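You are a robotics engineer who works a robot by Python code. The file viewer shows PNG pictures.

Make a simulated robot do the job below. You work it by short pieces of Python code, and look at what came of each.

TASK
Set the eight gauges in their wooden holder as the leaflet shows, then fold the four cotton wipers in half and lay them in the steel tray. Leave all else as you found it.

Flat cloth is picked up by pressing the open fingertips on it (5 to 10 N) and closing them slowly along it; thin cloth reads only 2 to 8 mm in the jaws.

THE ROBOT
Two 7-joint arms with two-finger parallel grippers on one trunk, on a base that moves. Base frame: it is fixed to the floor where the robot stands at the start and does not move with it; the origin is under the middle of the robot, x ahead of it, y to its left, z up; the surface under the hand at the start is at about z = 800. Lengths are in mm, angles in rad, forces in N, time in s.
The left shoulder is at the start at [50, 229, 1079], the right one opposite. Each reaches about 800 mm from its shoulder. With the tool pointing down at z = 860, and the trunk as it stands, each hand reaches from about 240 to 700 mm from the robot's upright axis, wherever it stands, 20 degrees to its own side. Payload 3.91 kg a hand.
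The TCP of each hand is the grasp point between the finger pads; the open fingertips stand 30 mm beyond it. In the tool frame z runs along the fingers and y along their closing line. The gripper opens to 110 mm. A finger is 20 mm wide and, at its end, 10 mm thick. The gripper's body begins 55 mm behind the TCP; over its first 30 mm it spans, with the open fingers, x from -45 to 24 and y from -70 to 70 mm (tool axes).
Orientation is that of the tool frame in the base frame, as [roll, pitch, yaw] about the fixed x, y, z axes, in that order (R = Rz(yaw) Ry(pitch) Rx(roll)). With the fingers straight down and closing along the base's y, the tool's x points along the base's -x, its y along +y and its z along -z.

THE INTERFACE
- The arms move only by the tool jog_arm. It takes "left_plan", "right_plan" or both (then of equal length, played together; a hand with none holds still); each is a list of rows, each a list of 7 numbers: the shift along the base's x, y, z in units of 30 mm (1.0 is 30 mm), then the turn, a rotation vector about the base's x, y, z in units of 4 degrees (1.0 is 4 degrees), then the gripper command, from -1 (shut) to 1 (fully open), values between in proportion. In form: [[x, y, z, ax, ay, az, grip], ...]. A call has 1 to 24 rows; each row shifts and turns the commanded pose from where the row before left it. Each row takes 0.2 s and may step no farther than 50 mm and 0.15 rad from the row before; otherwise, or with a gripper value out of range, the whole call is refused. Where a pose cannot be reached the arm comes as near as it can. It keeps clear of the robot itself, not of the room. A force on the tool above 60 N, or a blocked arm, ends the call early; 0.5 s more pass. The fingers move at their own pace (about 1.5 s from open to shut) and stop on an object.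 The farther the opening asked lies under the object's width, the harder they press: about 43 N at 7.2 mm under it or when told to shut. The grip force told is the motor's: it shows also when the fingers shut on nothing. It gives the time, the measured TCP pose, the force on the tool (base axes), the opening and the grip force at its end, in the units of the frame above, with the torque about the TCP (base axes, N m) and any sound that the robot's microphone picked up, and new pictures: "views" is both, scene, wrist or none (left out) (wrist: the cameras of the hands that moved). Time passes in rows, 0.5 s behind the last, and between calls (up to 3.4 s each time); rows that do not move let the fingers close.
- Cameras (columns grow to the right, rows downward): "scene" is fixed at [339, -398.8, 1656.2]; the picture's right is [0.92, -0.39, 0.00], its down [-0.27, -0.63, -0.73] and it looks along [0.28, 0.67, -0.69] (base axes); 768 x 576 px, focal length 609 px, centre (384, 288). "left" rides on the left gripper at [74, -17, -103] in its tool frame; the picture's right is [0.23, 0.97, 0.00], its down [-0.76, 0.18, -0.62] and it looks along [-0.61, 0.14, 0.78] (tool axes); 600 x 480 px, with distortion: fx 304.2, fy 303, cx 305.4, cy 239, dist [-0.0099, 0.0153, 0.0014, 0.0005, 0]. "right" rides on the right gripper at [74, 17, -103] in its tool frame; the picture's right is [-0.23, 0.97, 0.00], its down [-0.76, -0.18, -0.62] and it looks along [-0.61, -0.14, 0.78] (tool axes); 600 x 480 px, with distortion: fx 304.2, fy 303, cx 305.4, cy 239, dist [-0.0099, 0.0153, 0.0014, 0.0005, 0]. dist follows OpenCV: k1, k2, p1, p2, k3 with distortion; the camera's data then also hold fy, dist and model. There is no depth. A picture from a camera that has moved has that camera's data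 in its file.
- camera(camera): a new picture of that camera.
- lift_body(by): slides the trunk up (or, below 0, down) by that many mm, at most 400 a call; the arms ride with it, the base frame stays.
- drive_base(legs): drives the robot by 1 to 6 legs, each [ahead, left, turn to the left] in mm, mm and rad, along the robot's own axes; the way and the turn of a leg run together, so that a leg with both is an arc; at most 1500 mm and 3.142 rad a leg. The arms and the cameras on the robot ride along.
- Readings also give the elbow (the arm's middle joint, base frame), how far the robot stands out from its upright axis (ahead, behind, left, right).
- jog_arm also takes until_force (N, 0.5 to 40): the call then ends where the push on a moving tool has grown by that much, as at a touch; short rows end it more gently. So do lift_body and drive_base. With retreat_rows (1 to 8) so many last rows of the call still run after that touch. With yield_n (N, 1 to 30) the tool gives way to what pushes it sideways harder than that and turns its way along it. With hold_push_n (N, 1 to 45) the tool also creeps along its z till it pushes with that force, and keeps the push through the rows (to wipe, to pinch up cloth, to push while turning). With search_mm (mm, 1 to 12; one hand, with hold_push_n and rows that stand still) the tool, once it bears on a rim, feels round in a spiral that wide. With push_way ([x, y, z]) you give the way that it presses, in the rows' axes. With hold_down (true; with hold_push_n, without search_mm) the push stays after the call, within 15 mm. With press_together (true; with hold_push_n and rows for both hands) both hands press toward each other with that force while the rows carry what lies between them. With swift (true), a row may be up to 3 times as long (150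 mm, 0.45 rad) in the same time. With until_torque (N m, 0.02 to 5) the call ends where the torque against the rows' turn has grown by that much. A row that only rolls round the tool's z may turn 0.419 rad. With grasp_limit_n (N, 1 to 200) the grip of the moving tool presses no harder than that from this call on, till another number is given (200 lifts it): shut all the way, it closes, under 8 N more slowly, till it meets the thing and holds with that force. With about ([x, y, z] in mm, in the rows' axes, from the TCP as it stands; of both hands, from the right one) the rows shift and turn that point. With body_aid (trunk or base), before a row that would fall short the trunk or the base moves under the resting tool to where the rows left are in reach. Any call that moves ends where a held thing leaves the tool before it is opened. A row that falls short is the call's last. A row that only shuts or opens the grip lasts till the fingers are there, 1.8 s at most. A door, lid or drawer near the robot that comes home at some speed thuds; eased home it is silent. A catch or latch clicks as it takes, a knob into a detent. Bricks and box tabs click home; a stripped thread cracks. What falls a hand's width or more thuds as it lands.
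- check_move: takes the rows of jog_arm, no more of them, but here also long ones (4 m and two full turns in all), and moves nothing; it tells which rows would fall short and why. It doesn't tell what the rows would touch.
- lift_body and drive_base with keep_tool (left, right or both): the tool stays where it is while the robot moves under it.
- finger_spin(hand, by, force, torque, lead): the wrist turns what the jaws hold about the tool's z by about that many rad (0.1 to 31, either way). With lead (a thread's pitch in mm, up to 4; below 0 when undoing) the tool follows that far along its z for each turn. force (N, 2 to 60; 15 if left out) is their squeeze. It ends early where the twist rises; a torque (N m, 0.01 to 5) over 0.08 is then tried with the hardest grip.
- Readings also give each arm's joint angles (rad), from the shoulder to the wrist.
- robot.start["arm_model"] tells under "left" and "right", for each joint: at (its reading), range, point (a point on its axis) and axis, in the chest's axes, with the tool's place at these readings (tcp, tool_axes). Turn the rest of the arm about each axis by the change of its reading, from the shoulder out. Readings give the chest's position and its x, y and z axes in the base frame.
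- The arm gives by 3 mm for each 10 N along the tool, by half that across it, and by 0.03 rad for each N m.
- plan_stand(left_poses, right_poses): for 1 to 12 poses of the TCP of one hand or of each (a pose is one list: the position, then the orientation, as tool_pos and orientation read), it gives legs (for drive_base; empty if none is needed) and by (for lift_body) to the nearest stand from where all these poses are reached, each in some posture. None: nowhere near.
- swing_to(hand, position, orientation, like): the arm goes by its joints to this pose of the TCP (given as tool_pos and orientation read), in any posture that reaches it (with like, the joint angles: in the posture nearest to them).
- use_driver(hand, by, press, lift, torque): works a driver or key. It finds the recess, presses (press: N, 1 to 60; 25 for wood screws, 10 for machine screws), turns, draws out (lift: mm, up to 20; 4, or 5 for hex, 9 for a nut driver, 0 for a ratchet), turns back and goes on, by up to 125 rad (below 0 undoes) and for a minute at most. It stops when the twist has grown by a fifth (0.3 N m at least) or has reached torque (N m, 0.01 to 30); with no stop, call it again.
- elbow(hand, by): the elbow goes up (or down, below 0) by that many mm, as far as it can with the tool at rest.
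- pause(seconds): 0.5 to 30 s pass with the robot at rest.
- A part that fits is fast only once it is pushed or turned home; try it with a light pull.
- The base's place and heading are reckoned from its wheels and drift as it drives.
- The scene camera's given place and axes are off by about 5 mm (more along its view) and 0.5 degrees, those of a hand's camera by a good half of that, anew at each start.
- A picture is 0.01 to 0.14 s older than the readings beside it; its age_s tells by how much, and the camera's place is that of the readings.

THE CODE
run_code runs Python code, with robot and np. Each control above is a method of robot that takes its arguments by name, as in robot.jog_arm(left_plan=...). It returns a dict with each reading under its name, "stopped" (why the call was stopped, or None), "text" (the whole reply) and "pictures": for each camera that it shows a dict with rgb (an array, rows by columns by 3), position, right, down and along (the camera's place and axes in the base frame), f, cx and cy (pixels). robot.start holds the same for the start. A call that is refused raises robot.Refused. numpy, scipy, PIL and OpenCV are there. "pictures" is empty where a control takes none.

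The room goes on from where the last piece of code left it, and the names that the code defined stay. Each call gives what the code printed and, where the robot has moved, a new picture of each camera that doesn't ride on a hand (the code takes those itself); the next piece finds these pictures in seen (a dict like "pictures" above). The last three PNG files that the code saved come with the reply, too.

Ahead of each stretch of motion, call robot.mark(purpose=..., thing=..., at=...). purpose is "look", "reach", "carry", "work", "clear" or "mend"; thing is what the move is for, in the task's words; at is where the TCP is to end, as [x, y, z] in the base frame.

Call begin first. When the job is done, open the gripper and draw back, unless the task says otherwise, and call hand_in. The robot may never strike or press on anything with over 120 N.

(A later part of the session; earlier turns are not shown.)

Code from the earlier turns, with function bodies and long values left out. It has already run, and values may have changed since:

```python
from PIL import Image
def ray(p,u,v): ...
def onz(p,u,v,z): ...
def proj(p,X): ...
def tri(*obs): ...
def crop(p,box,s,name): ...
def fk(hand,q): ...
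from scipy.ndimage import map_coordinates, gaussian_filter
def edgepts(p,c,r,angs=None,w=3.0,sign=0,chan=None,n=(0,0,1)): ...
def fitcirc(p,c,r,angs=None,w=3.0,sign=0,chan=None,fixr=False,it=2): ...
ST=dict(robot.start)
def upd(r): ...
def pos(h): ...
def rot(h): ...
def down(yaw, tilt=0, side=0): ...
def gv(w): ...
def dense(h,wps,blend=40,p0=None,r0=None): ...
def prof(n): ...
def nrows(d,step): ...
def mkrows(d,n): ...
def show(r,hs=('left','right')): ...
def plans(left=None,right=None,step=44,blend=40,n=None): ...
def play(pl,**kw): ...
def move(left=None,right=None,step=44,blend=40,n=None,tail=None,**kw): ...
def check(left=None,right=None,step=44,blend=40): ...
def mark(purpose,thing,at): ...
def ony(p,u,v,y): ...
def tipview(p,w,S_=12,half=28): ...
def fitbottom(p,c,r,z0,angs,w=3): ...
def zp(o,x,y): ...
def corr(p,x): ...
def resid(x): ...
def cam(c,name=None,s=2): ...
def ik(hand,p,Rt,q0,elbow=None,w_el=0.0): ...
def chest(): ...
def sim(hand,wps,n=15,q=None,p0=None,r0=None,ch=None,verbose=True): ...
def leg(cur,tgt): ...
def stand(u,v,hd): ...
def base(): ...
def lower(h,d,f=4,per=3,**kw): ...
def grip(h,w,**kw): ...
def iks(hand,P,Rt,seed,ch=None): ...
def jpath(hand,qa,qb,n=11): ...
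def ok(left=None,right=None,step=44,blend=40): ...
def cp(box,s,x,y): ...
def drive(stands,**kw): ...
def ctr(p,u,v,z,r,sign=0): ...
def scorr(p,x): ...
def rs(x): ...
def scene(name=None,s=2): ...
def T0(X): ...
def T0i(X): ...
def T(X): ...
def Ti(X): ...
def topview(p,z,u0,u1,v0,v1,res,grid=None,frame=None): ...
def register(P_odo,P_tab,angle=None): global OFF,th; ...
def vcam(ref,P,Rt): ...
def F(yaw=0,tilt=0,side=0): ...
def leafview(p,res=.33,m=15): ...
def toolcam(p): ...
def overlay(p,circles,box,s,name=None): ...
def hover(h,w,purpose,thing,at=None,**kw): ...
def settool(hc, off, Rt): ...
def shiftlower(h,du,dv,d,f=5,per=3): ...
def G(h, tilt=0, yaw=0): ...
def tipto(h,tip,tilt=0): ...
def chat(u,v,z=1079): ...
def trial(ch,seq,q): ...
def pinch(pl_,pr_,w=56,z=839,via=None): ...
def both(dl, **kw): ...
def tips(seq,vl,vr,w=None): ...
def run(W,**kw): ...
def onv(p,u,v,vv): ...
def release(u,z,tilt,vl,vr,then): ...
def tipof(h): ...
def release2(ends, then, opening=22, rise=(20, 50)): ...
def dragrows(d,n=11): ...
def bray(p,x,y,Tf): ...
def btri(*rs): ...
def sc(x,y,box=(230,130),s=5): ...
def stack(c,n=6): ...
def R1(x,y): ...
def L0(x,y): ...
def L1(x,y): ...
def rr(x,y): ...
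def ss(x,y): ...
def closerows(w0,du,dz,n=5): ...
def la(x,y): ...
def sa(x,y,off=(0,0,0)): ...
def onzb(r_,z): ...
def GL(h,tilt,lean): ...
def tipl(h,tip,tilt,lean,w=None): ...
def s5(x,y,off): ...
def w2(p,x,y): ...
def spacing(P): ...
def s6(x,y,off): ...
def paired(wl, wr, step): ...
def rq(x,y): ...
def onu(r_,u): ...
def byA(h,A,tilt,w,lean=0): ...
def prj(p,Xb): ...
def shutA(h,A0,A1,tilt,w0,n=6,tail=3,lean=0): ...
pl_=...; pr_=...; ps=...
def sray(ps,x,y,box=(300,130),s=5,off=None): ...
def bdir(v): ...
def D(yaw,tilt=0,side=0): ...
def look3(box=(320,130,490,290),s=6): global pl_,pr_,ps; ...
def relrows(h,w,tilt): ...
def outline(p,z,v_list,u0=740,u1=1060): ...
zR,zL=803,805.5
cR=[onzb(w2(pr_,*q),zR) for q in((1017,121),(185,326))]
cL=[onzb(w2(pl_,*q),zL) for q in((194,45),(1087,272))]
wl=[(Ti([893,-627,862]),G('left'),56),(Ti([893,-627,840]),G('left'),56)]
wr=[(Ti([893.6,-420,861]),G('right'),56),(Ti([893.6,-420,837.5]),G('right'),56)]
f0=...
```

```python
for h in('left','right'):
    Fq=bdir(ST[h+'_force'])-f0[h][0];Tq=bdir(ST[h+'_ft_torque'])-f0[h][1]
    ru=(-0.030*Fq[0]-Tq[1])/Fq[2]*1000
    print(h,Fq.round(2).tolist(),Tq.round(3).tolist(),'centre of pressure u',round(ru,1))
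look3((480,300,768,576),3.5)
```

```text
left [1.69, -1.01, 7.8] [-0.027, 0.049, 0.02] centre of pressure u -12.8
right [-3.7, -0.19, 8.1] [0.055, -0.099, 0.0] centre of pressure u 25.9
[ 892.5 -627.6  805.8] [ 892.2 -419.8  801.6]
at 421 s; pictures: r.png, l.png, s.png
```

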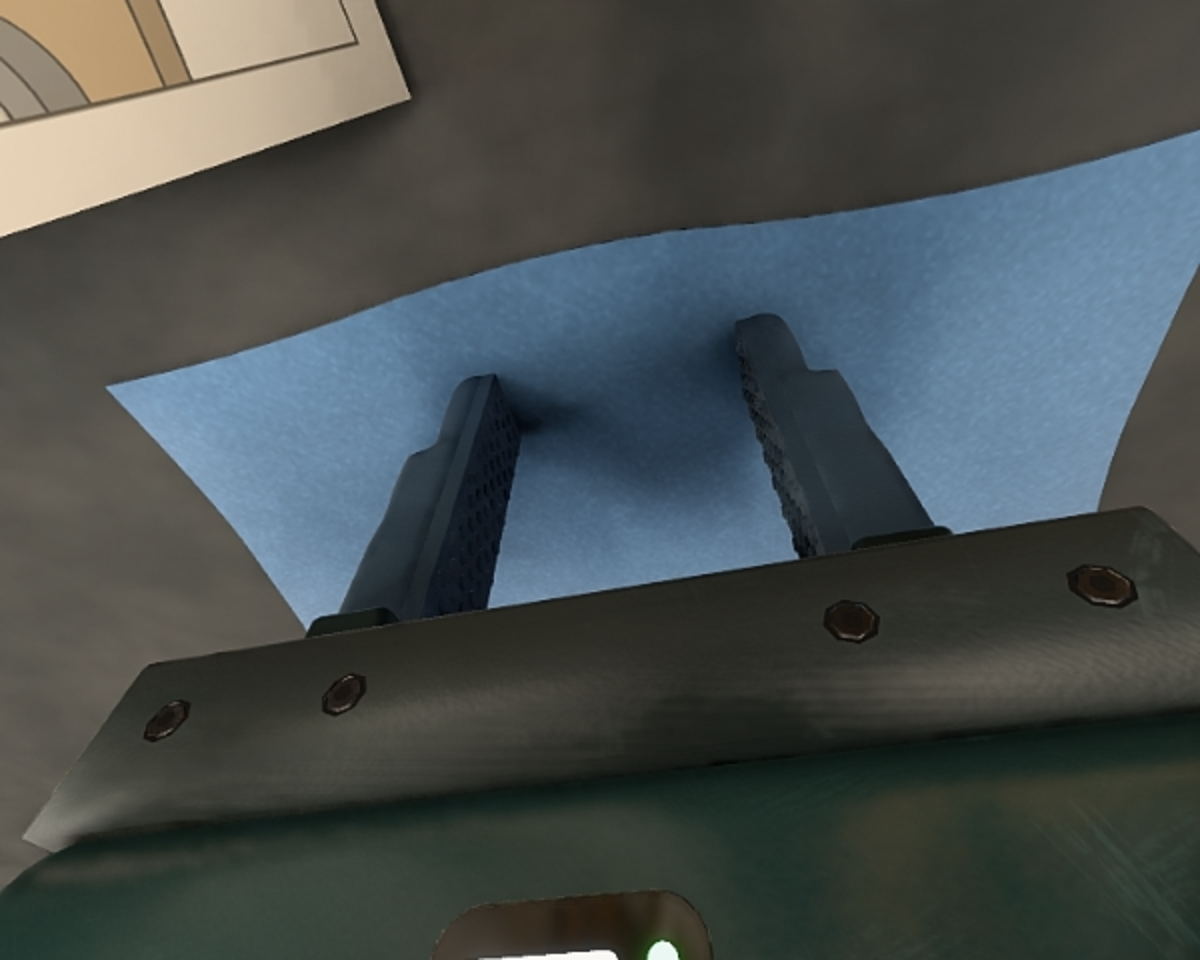

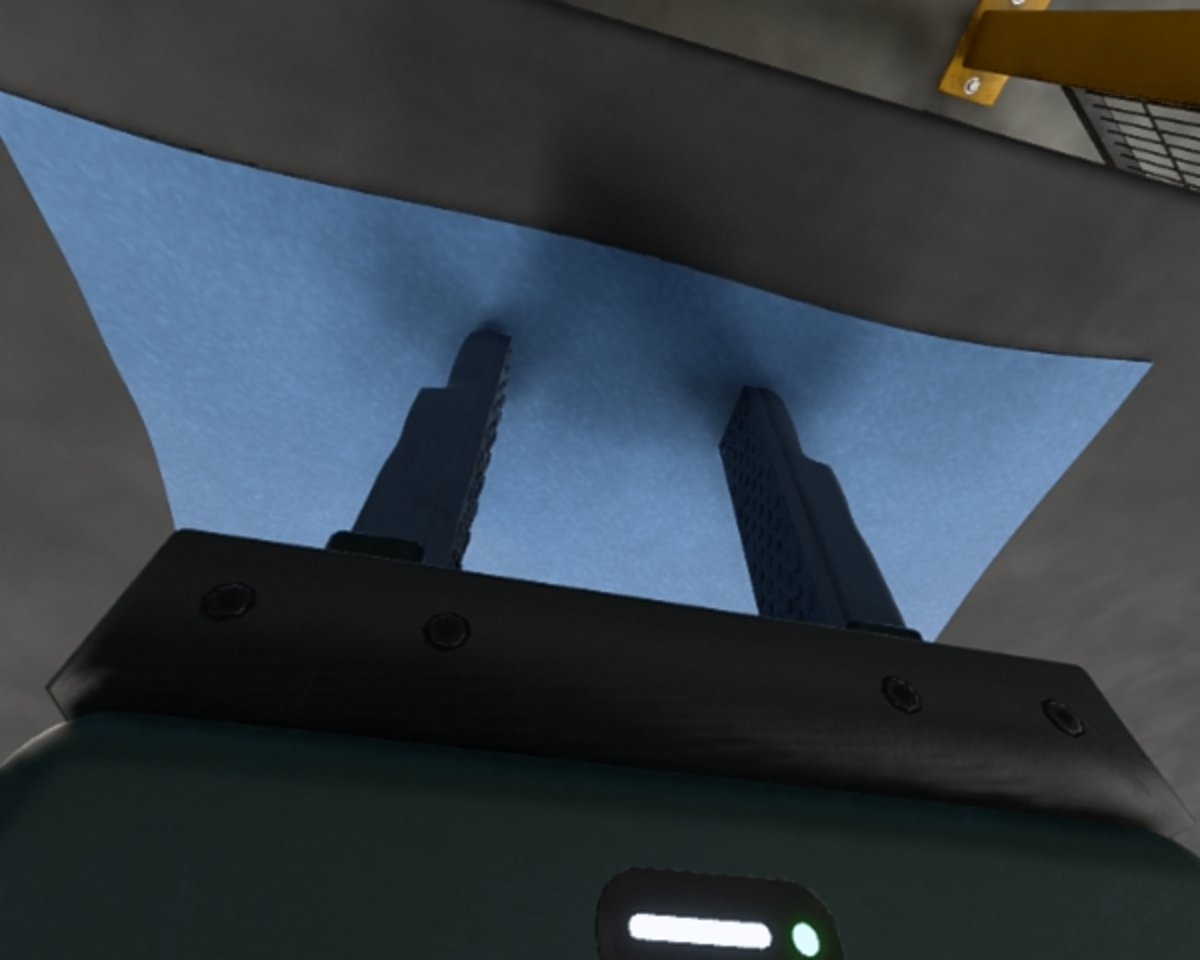

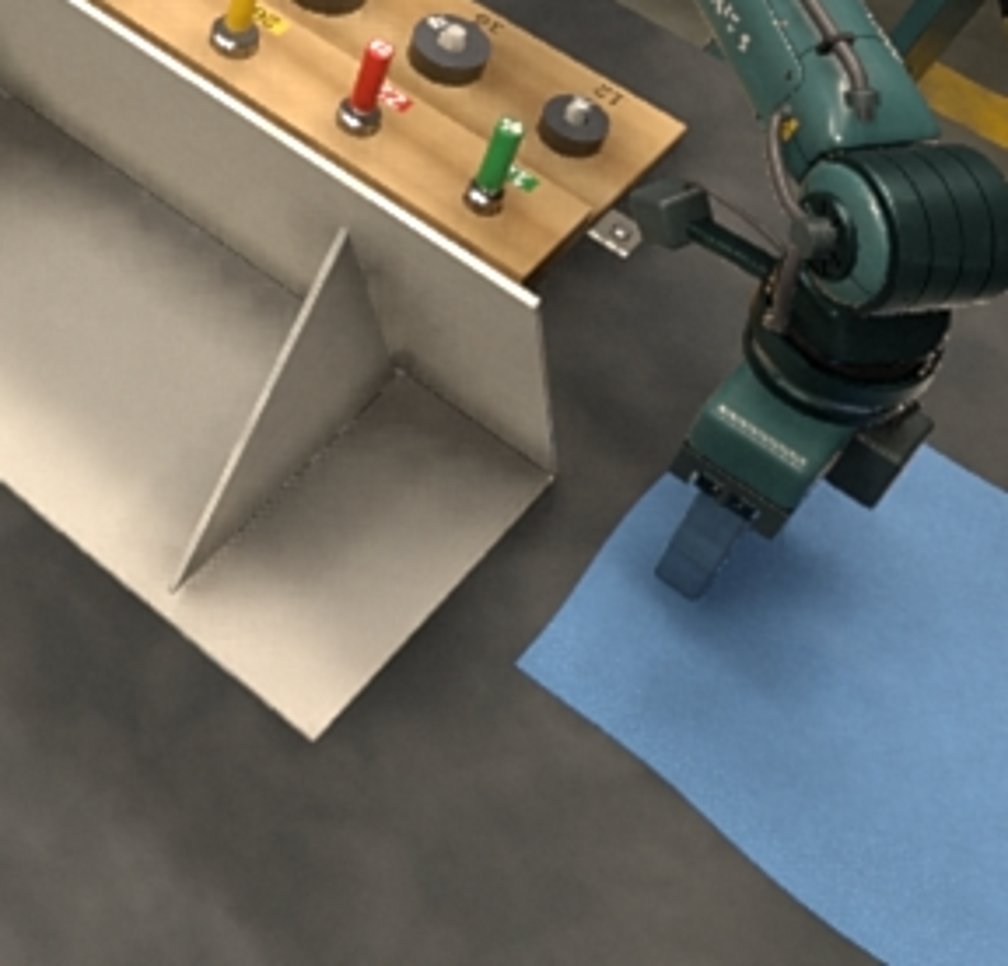

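```python
print('far corners',onzb(w2(pr_,106,386),zR).round(1).tolist(),onzb(w2(pl_,1152,362),zL).round(1).tolist())
def lev(h,dt,du):
    Rq=G(h,dt)*G(h,0).inv();rv=np.degrees(Rq.as_rotvec())/4
    sh=(rot(h).apply([0,0,30])-(Rq*rot(h)).apply([0,0,30])+Ti([du,0,0])-Ti([0,0,0]))/30
    return [[*sh,*rv,gv(56)]]+[[0]*6+[gv(56)]]*2
PP={'left_plan':lev('left',0.15,0.2),'right_plan':lev('right',-0.4,-0.5)}
cl=[[0]*6+[gv(x)] for x in np.linspace(56,0,15)[1:]]+[[0]*6+[-1]]*2
for h in PP: PP[h]+=cl
mark('reach','blue wiper: pinch up its middle line',pos('right'))
r=play(PP,hold_push_n=8.5)
look3((480,300,768,576),3.5)
```

```text
far corners [773.6, -391.3, 803.0] [772.9, -664.4, 805.5]
t 425.6 stopped: stopped in row 13 (right hand): the held thing left the tool; the commanded pose is now the measured one
  left [ 955.3 -317.1  835.9] T [ 893.  -626.8  835.9] yaw/tilt/side [106.    0.2   0.6] F [0.7, 0.6, 2.3] w 15.1 gf 0.6 q [1.51, 0.71, -1.64, 1.4, 1.54, -1.44, -0.86] elb [1234.9, -425.0, 1061.0]
  right [ 897.6 -118.4  831.7] T [ 892.5 -419.9  831.7] yaw/tilt/side [-74.    0.2   0.2] F [0.4, -0.3, 2.1] w 15.4 gf 0.1 q [1.52, -0.02, -1.69, 0.94, 1.6, -1.44, -0.62] elb [1016.1, 154.9, 1058.9]
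  base [1415.3, 55.0, -2.88] chest z 1078.0 | left joints allow a turn about the tool's z of: [2.094, -3.84] / right joints allow a turn about the tool's z of: [3.665, -2.269] / stopped in row 13 (right hand): the held thing left the tool; the commanded pose is now the measured one
[ 892.7 -626.7  805.9] [ 892.6 -420.   801.7]
at 426 s; pictures: scene, r.png, l.png, s.png
```

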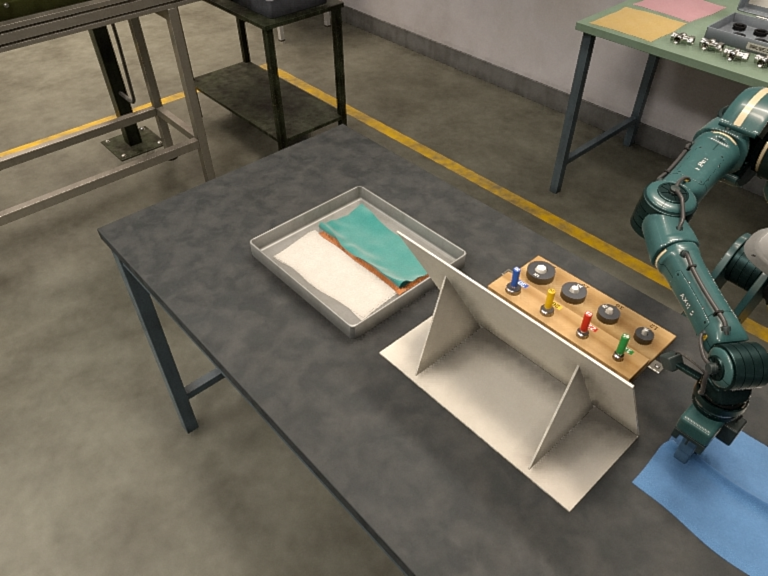

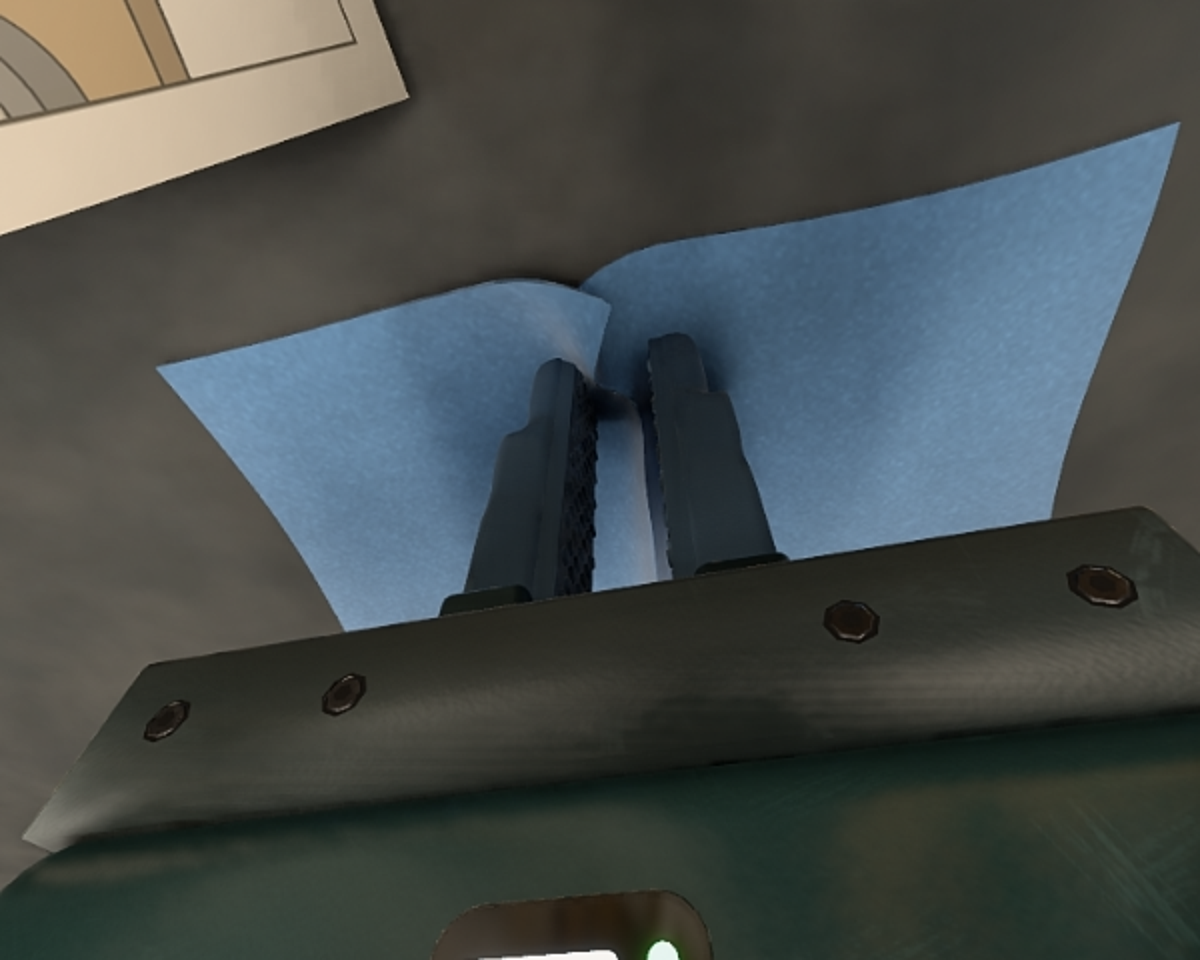

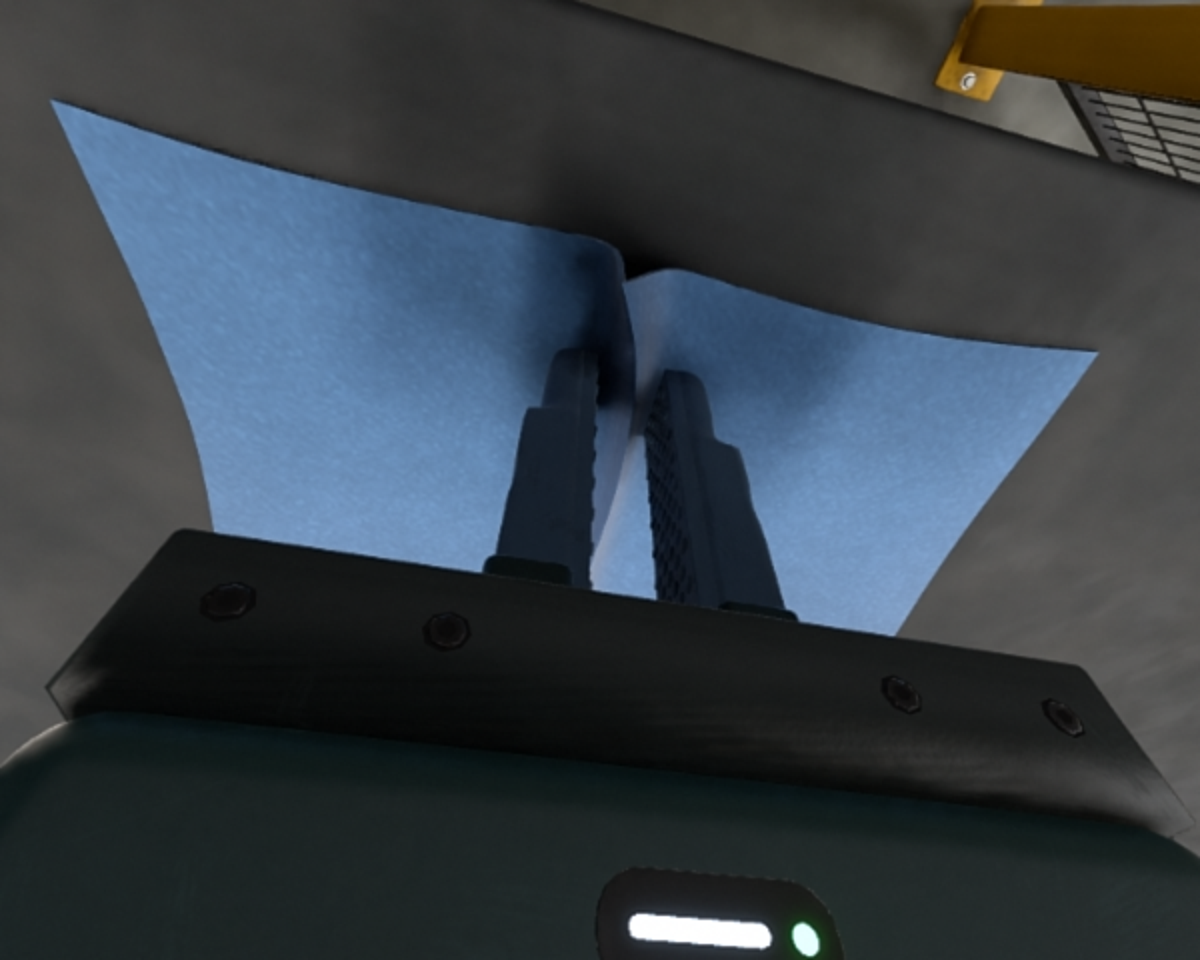

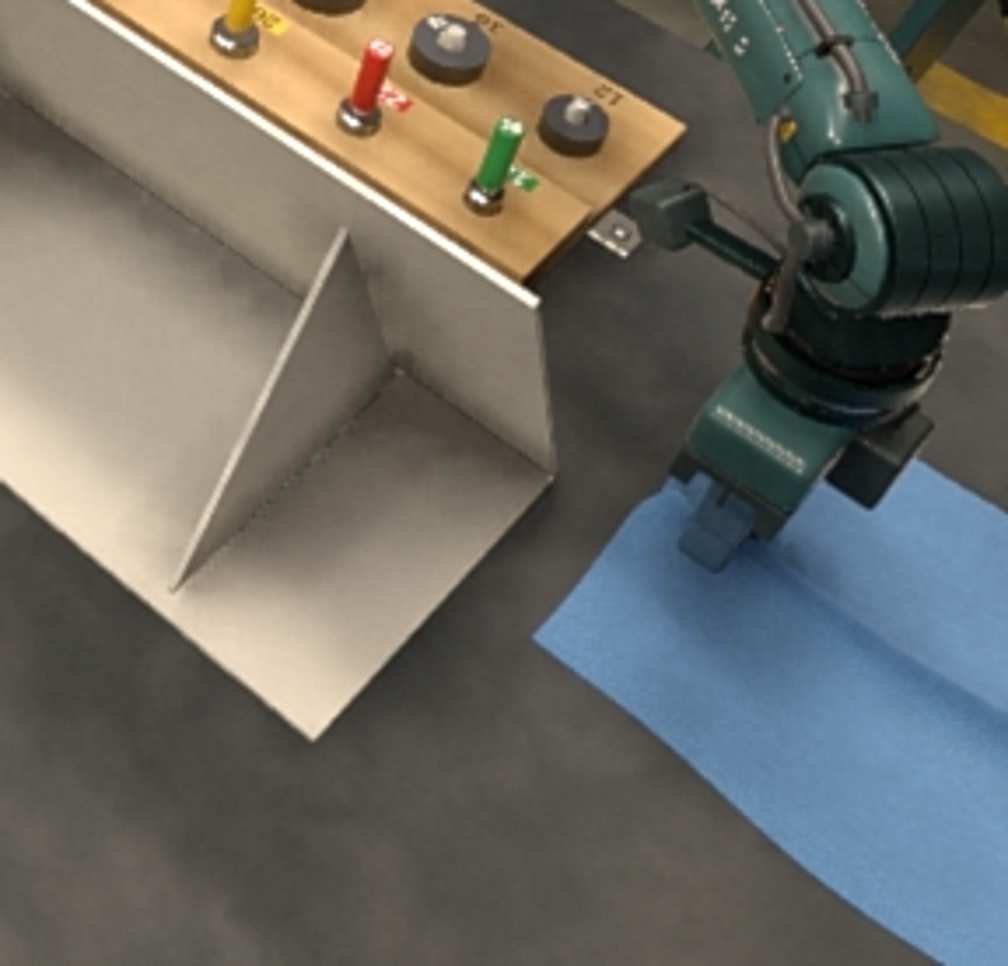

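```python
cR=[onzb(w2(pr_,*q),zR) for q in((1180,122),(156,367))];cL=[onzb(w2(pl_,*q),zL) for q in((50,99),(1098,352))]
print(np.round(cR,1).tolist(),np.mean(cR,0).round(1),np.linalg.norm(cR[0]-cR[1]));print(np.round(cL,1).tolist(),np.mean(cL,0).round(1),np.linalg.norm(cL[0]-cL[1]))
for o_ in outline(pr_,zR,(-420,-460,-500)): print('R',o_)
for o_ in outline(pl_,zL,(-627,-575,-540)): print('L',o_)
a=Image.fromarray(pr_['rgb']).crop((230,100,380,300)).resize((600,800),Image.BICUBIC).point(lambda x:int(255*(x/255)**0.6))
b=Image.fromarray(pl_['rgb']).crop((240,100,390,300)).resize((600,800),Image.BICUBIC).point(lambda x:int(255*(x/255)**0.6))
im=Image.new('RGB',(1200,800));im.paste(b,(0,0));im.paste(a,(600,0));im.save('z.png')
```

```text
[[1002.0, -390.0, 803.0], [789.8, -389.6, 803.0]] [ 895.9 -389.8  803. ] 212.20523637766524
[[1008.9, -663.3, 805.5], [786.2, -662.5, 805.5]] [ 897.5 -662.9  805.5] 222.61639174107415
R (-420, np.float64(790.5), np.float64(1001.5), np.float64(896.0))
R (-460, np.float64(788.0), np.float64(999.0), np.float64(893.5))
L (-627, np.float64(784.0), np.float64(1002.5), np.float64(893.25))
L (-575, np.float64(780.0), np.float64(998.5), np.float64(889.25))
at 426 s; pictures: z.png
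```

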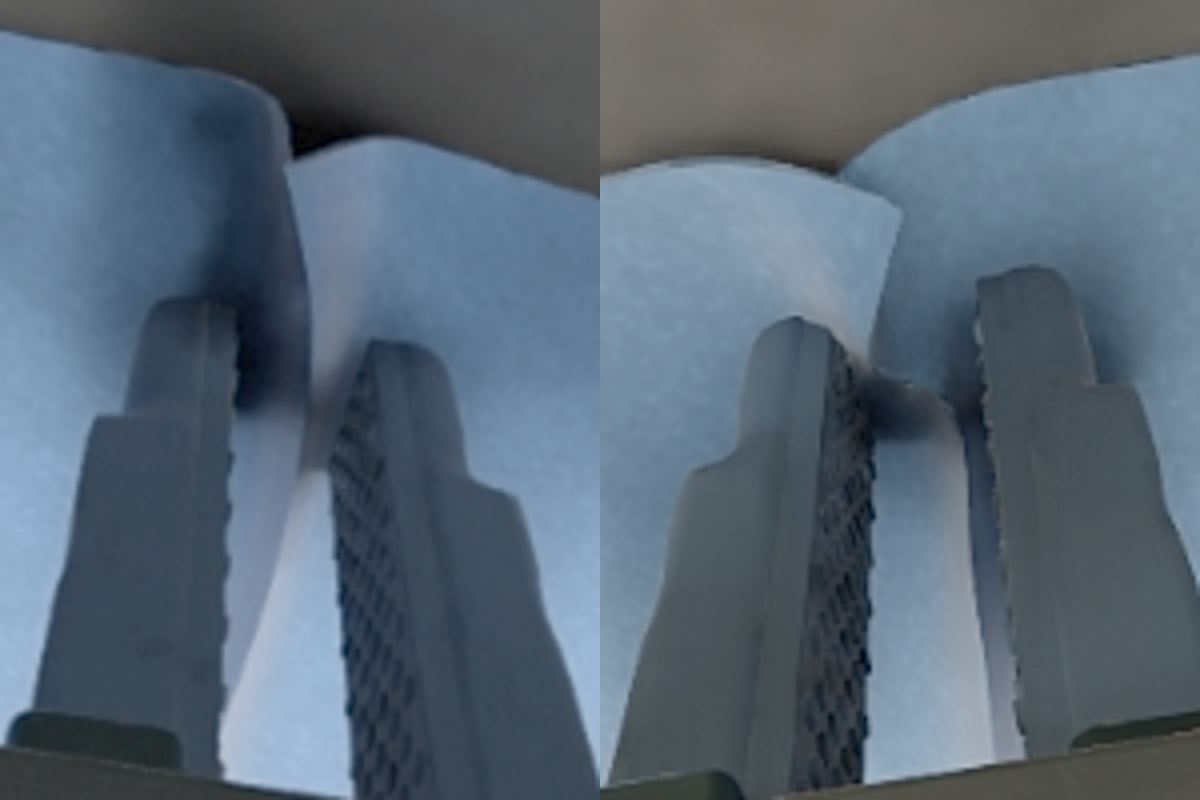

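```python
rows=[[0]*6+[gv(16)]]*4+[[0]*6+[gv(x)] for x in(12,8,4,0)]+[[0]*6+[-1]]*2
r=play({'left_plan':rows,'right_plan':rows},hold_push_n=8)
look3((480,300,768,576),3.5)
```

```text
t 427.9 stopped: None
  left [ 954.7 -317.1  835.7] T [ 892.4 -626.6  835.7] yaw/tilt/side [106.3   0.1   0.9] F [0.3, -0.9, 6.7] w 2.4 gf 26.2 q [1.51, 0.7, -1.64, 1.4, 1.53, -1.44, -0.85] elb [1235.0, -424.1, 1061.1]
  right [ 897.8 -119.6  831.5] T [ 892.3 -421.1  831.5] yaw/tilt/side [-73.9   0.1  -0. ] F [0.1, -0.3, 9.4] w 2.4 gf 25.4 q [1.51, -0.03, -1.69, 0.93, 1.59, -1.44, -0.63] elb [1017.1, 153.1, 1058.0]
  base [1415.3, 54.9, -2.88] chest z 1078.2 | left joints allow a turn about the tool's z of: [2.094, -3.84] / right joints allow a turn about the tool's z of: [3.665, -2.269]
[ 892.  -626.6  805.7] [ 892.3 -421.1  801.5]
at 428 s; pictures: scene, r.png, l.png, s.png
```

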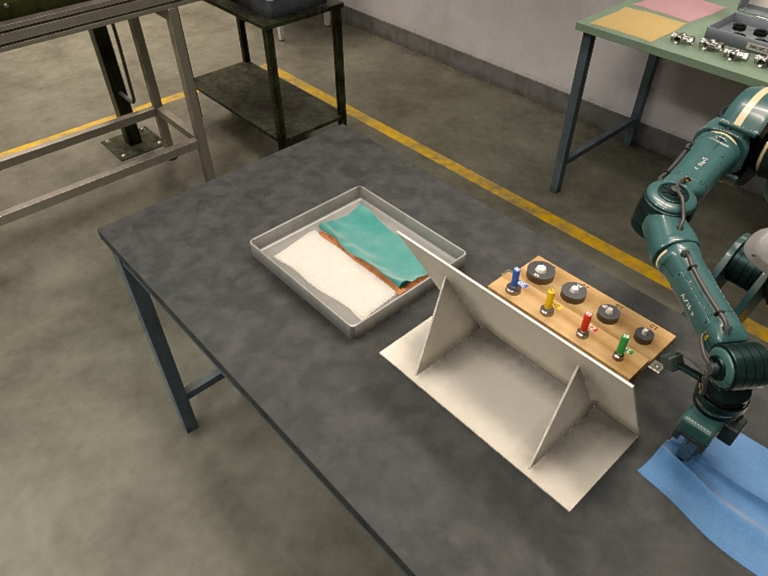

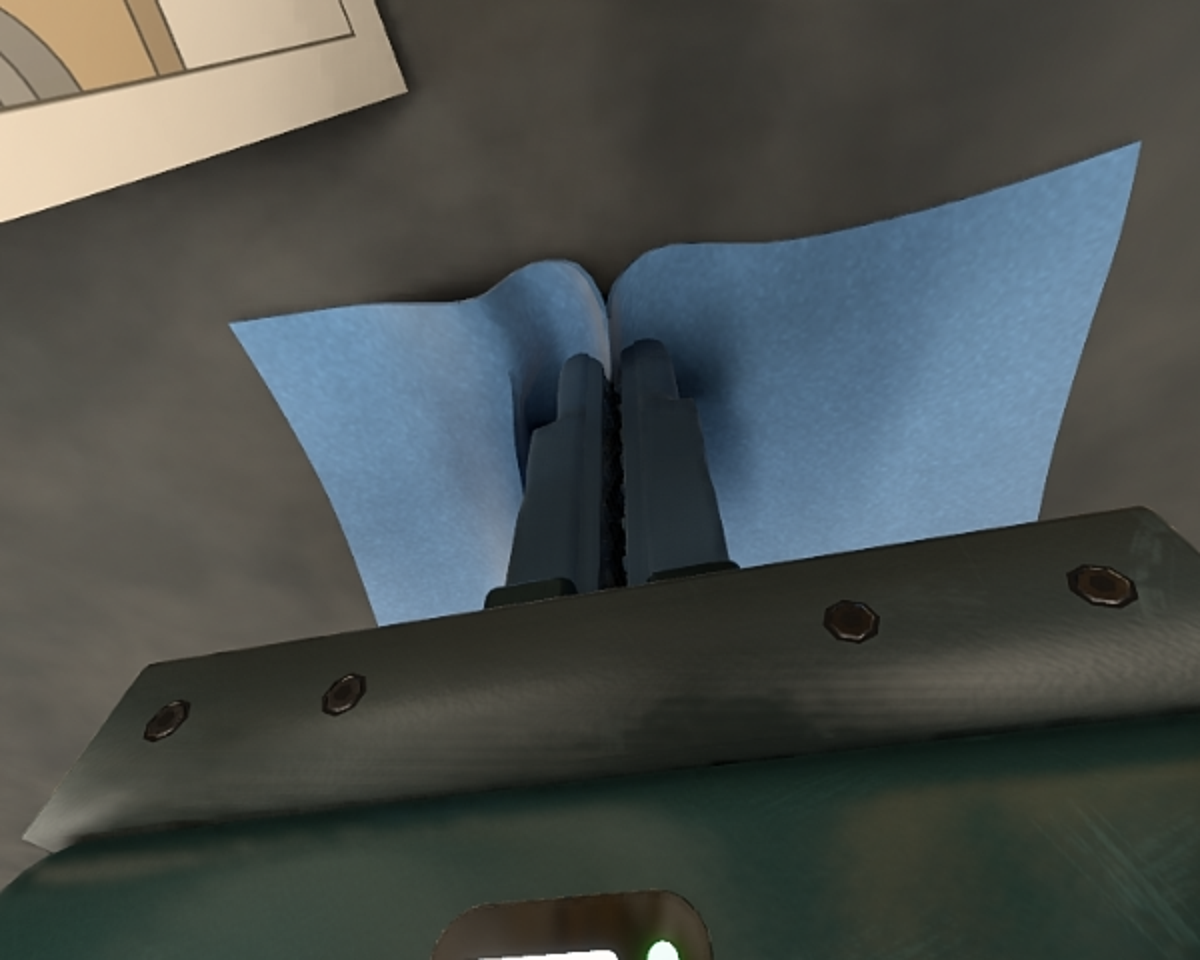

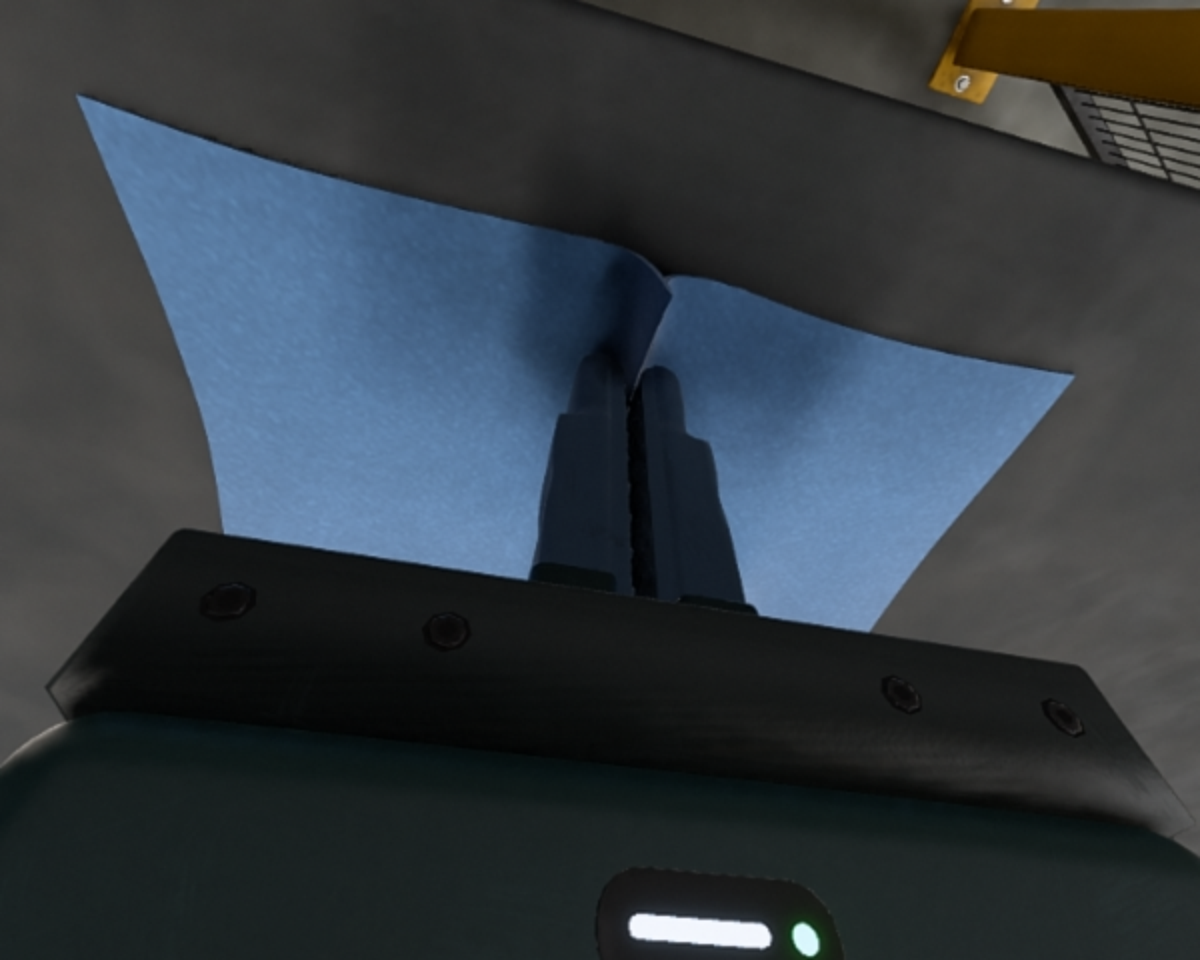

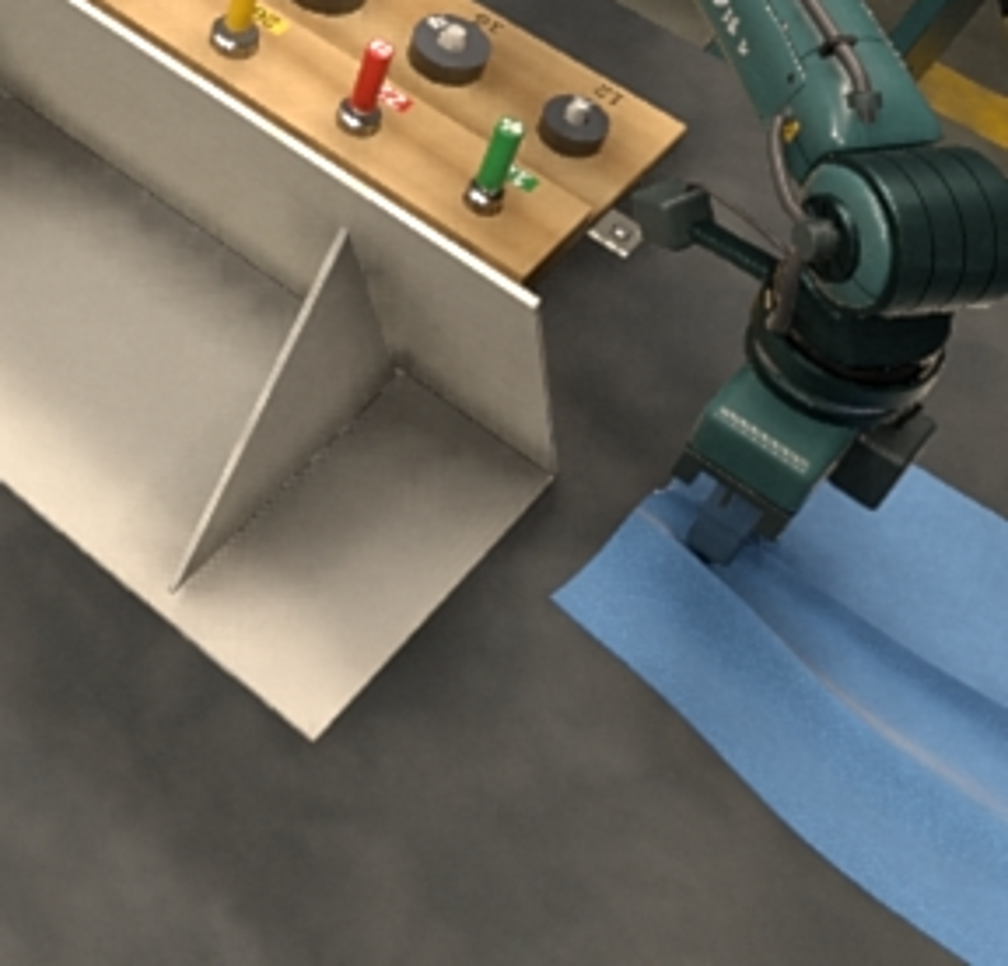

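```python
def onvv(r_,v): o,d=r_;return o+d*(v-o[1])/d[1]
far=[(230,323),(300,312),(360,304),(410,302),(450,302),(475,297),(500,282),(525,266),(548,259),(575,262),(592,277),(604,300)]
near=[(1141,141),(1040,172),(940,202),(860,226),(790,240),(730,243),(680,243),(650,250),(625,270),(611,292)]
for v_ in(-387,-390):
    A_=np.array([onvv(w2(pr_,*q),v_) for q in far]);B2=np.array([onvv(w2(pr_,*q),v_) for q in near])
    print(v_,A_[:,[0,2]].round(0).tolist(),np.linalg.norm(np.diff(A_,axis=0),axis=1).sum());print(B2[:,[0,2]].round(0).tolist(),np.linalg.norm(np.diff(B2,axis=0),axis=1).sum())
cR=[onzb(w2(pr_,*q),zR) for q in((1141,141),(230,323))];cL=[onzb(w2(pl_,*q),zL) for q in((76,94),(1075,376))]
print(np.round(cR,1).tolist(),np.mean(cR,0).round(1),np.linalg.norm(cR[0]-cR[1]));print(np.round(cL,1).tolist(),np.mean(cL,0).round(1),np.linalg.norm(cL[0]-cL[1]))
a=Image.fromarray(pr_['rgb']).crop((200,100,380,280)).resize((1080,1080),Image.BICUBIC).point(lambda x:int(255*(x/255)**0.6));a.save('z.png')
crop(ps,(630,410,768,576),7,'s.png')
```

```text
-387 [[807.0, 796.0], [827.0, 801.0], [843.0, 805.0], [857.0, 812.0], [866.0, 817.0], [872.0, 818.0], [876.0, 813.0], [880.0, 807.0], [885.0, 806.0], [891.0, 811.0], [894.0, 822.0], [897.0, 833.0]] 118.37634241635203
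[[985.0, 818.0], [969.0, 821.0], [952.0, 824.0], [939.0, 827.0], [928.0, 826.0], [919.0, 821.0], [911.0, 815.0], [905.0, 815.0], [900.0, 822.0], [898.0, 831.0]] 101.57288611297508
-390 [[799.0, 786.0], [821.0, 791.0], [838.0, 795.0], [853.0, 802.0], [863.0, 808.0], [869.0, 809.0], [873.0, 803.0], [878.0, 797.0], [883.0, 796.0], [889.0, 802.0], [893.0, 813.0], [896.0, 826.0]] 127.85611819170337
[[991.0, 810.0], [974.0, 813.0], [956.0, 816.0], [942.0, 819.0], [930.0, 818.0], [920.0, 812.0], [911.0, 806.0], [905.0, 805.0], [900.0, 813.0], [897.0, 823.0]] 109.70701296257516
[[995.8, -392.2, 803.0], [812.3, -385.1, 803.0]] [ 904.  -388.7  803. ] 183.60204986642356
[[1002.9, -664.9, 805.5], [785.9, -656.2, 805.5]] [ 894.4 -660.5  805.5] 217.2518349649777
at 428 s; pictures: z.png, s.png
```

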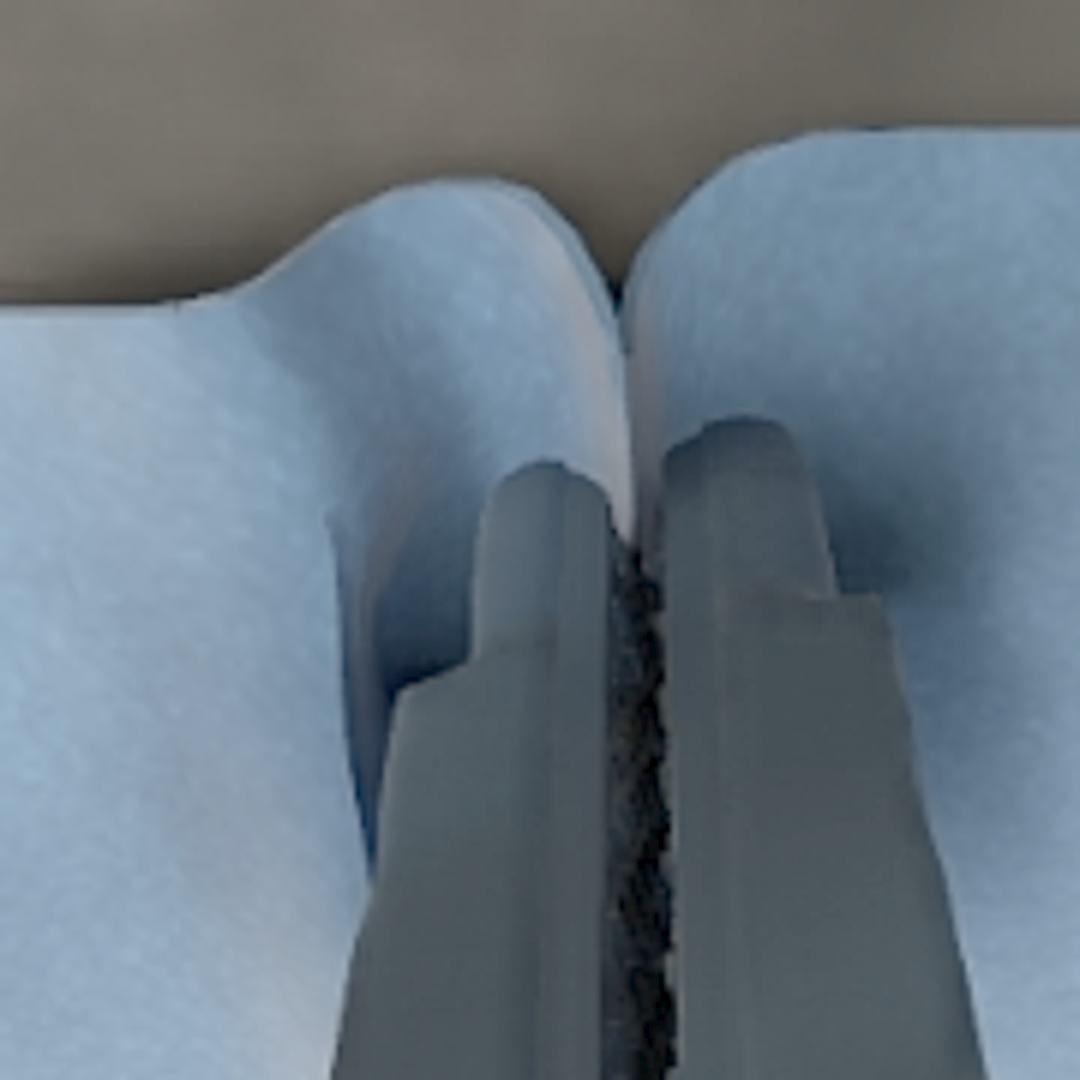

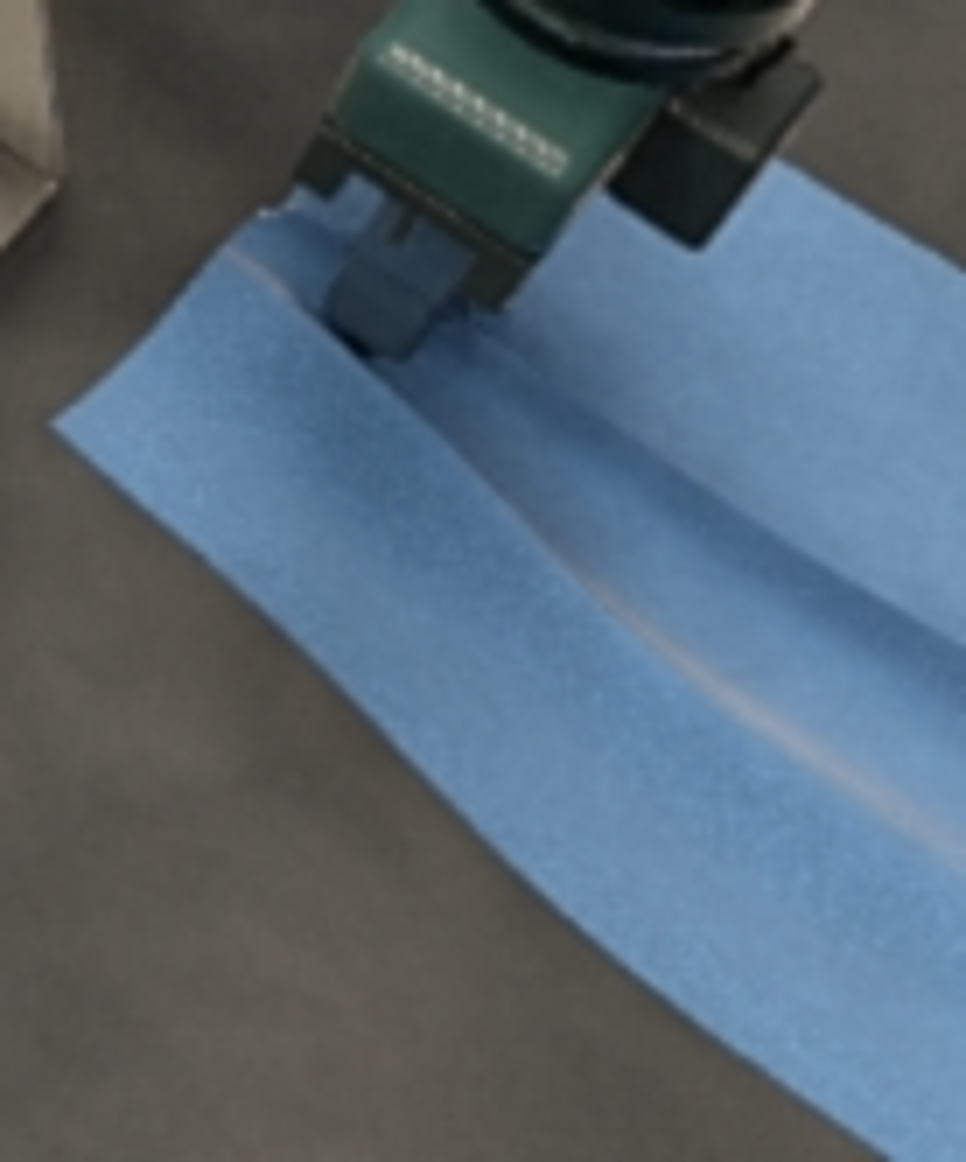

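```python
wl=[(pos('left')+[0,0,45],G('left'),None)];wr=[(pos('right')+[0,0,47],G('right'),None)]
mark('carry','blue wiper: lift it by its middle line',Ti([893,-421,1025]))
r=move(wl,wr,step=12)
look3((580,380,768,576),5)
```

```text
t 429.5 stopped: None
  left [ 954.3 -317.7  877. ] T [ 891.9 -627.1  877. ] yaw/tilt/side [105.8   0.3  -0.6] F [-0.1, 0.2, 0.2] w 2.4 gf 26.5 q [1.57, 0.7, -1.6, 1.39, 1.58, -1.54, -0.87] elb [1234.1, -424.1, 1077.2]
  right [ 897.3 -119.4  874.5] T [ 891.9 -420.7  874.5] yaw/tilt/side [-73.9   0.1   0.3] F [0.1, -0.5, 0.0] w 2.4 gf 25.1 q [1.58, -0.02, -1.64, 0.95, 1.62, -1.52, -0.62] elb [1015.1, 157.1, 1078.2]
  base [1415.3, 55.0, -2.88] chest z 1078.2 | left joints allow a turn about the tool's z of: [2.094, -3.84] / right joints allow a turn about the tool's z of: [3.665, -2.269]
[ 892.2 -626.9  847. ] [ 892.  -420.8  844.5]
at 430 s; pictures: scene, r.png, l.png, s.png
```

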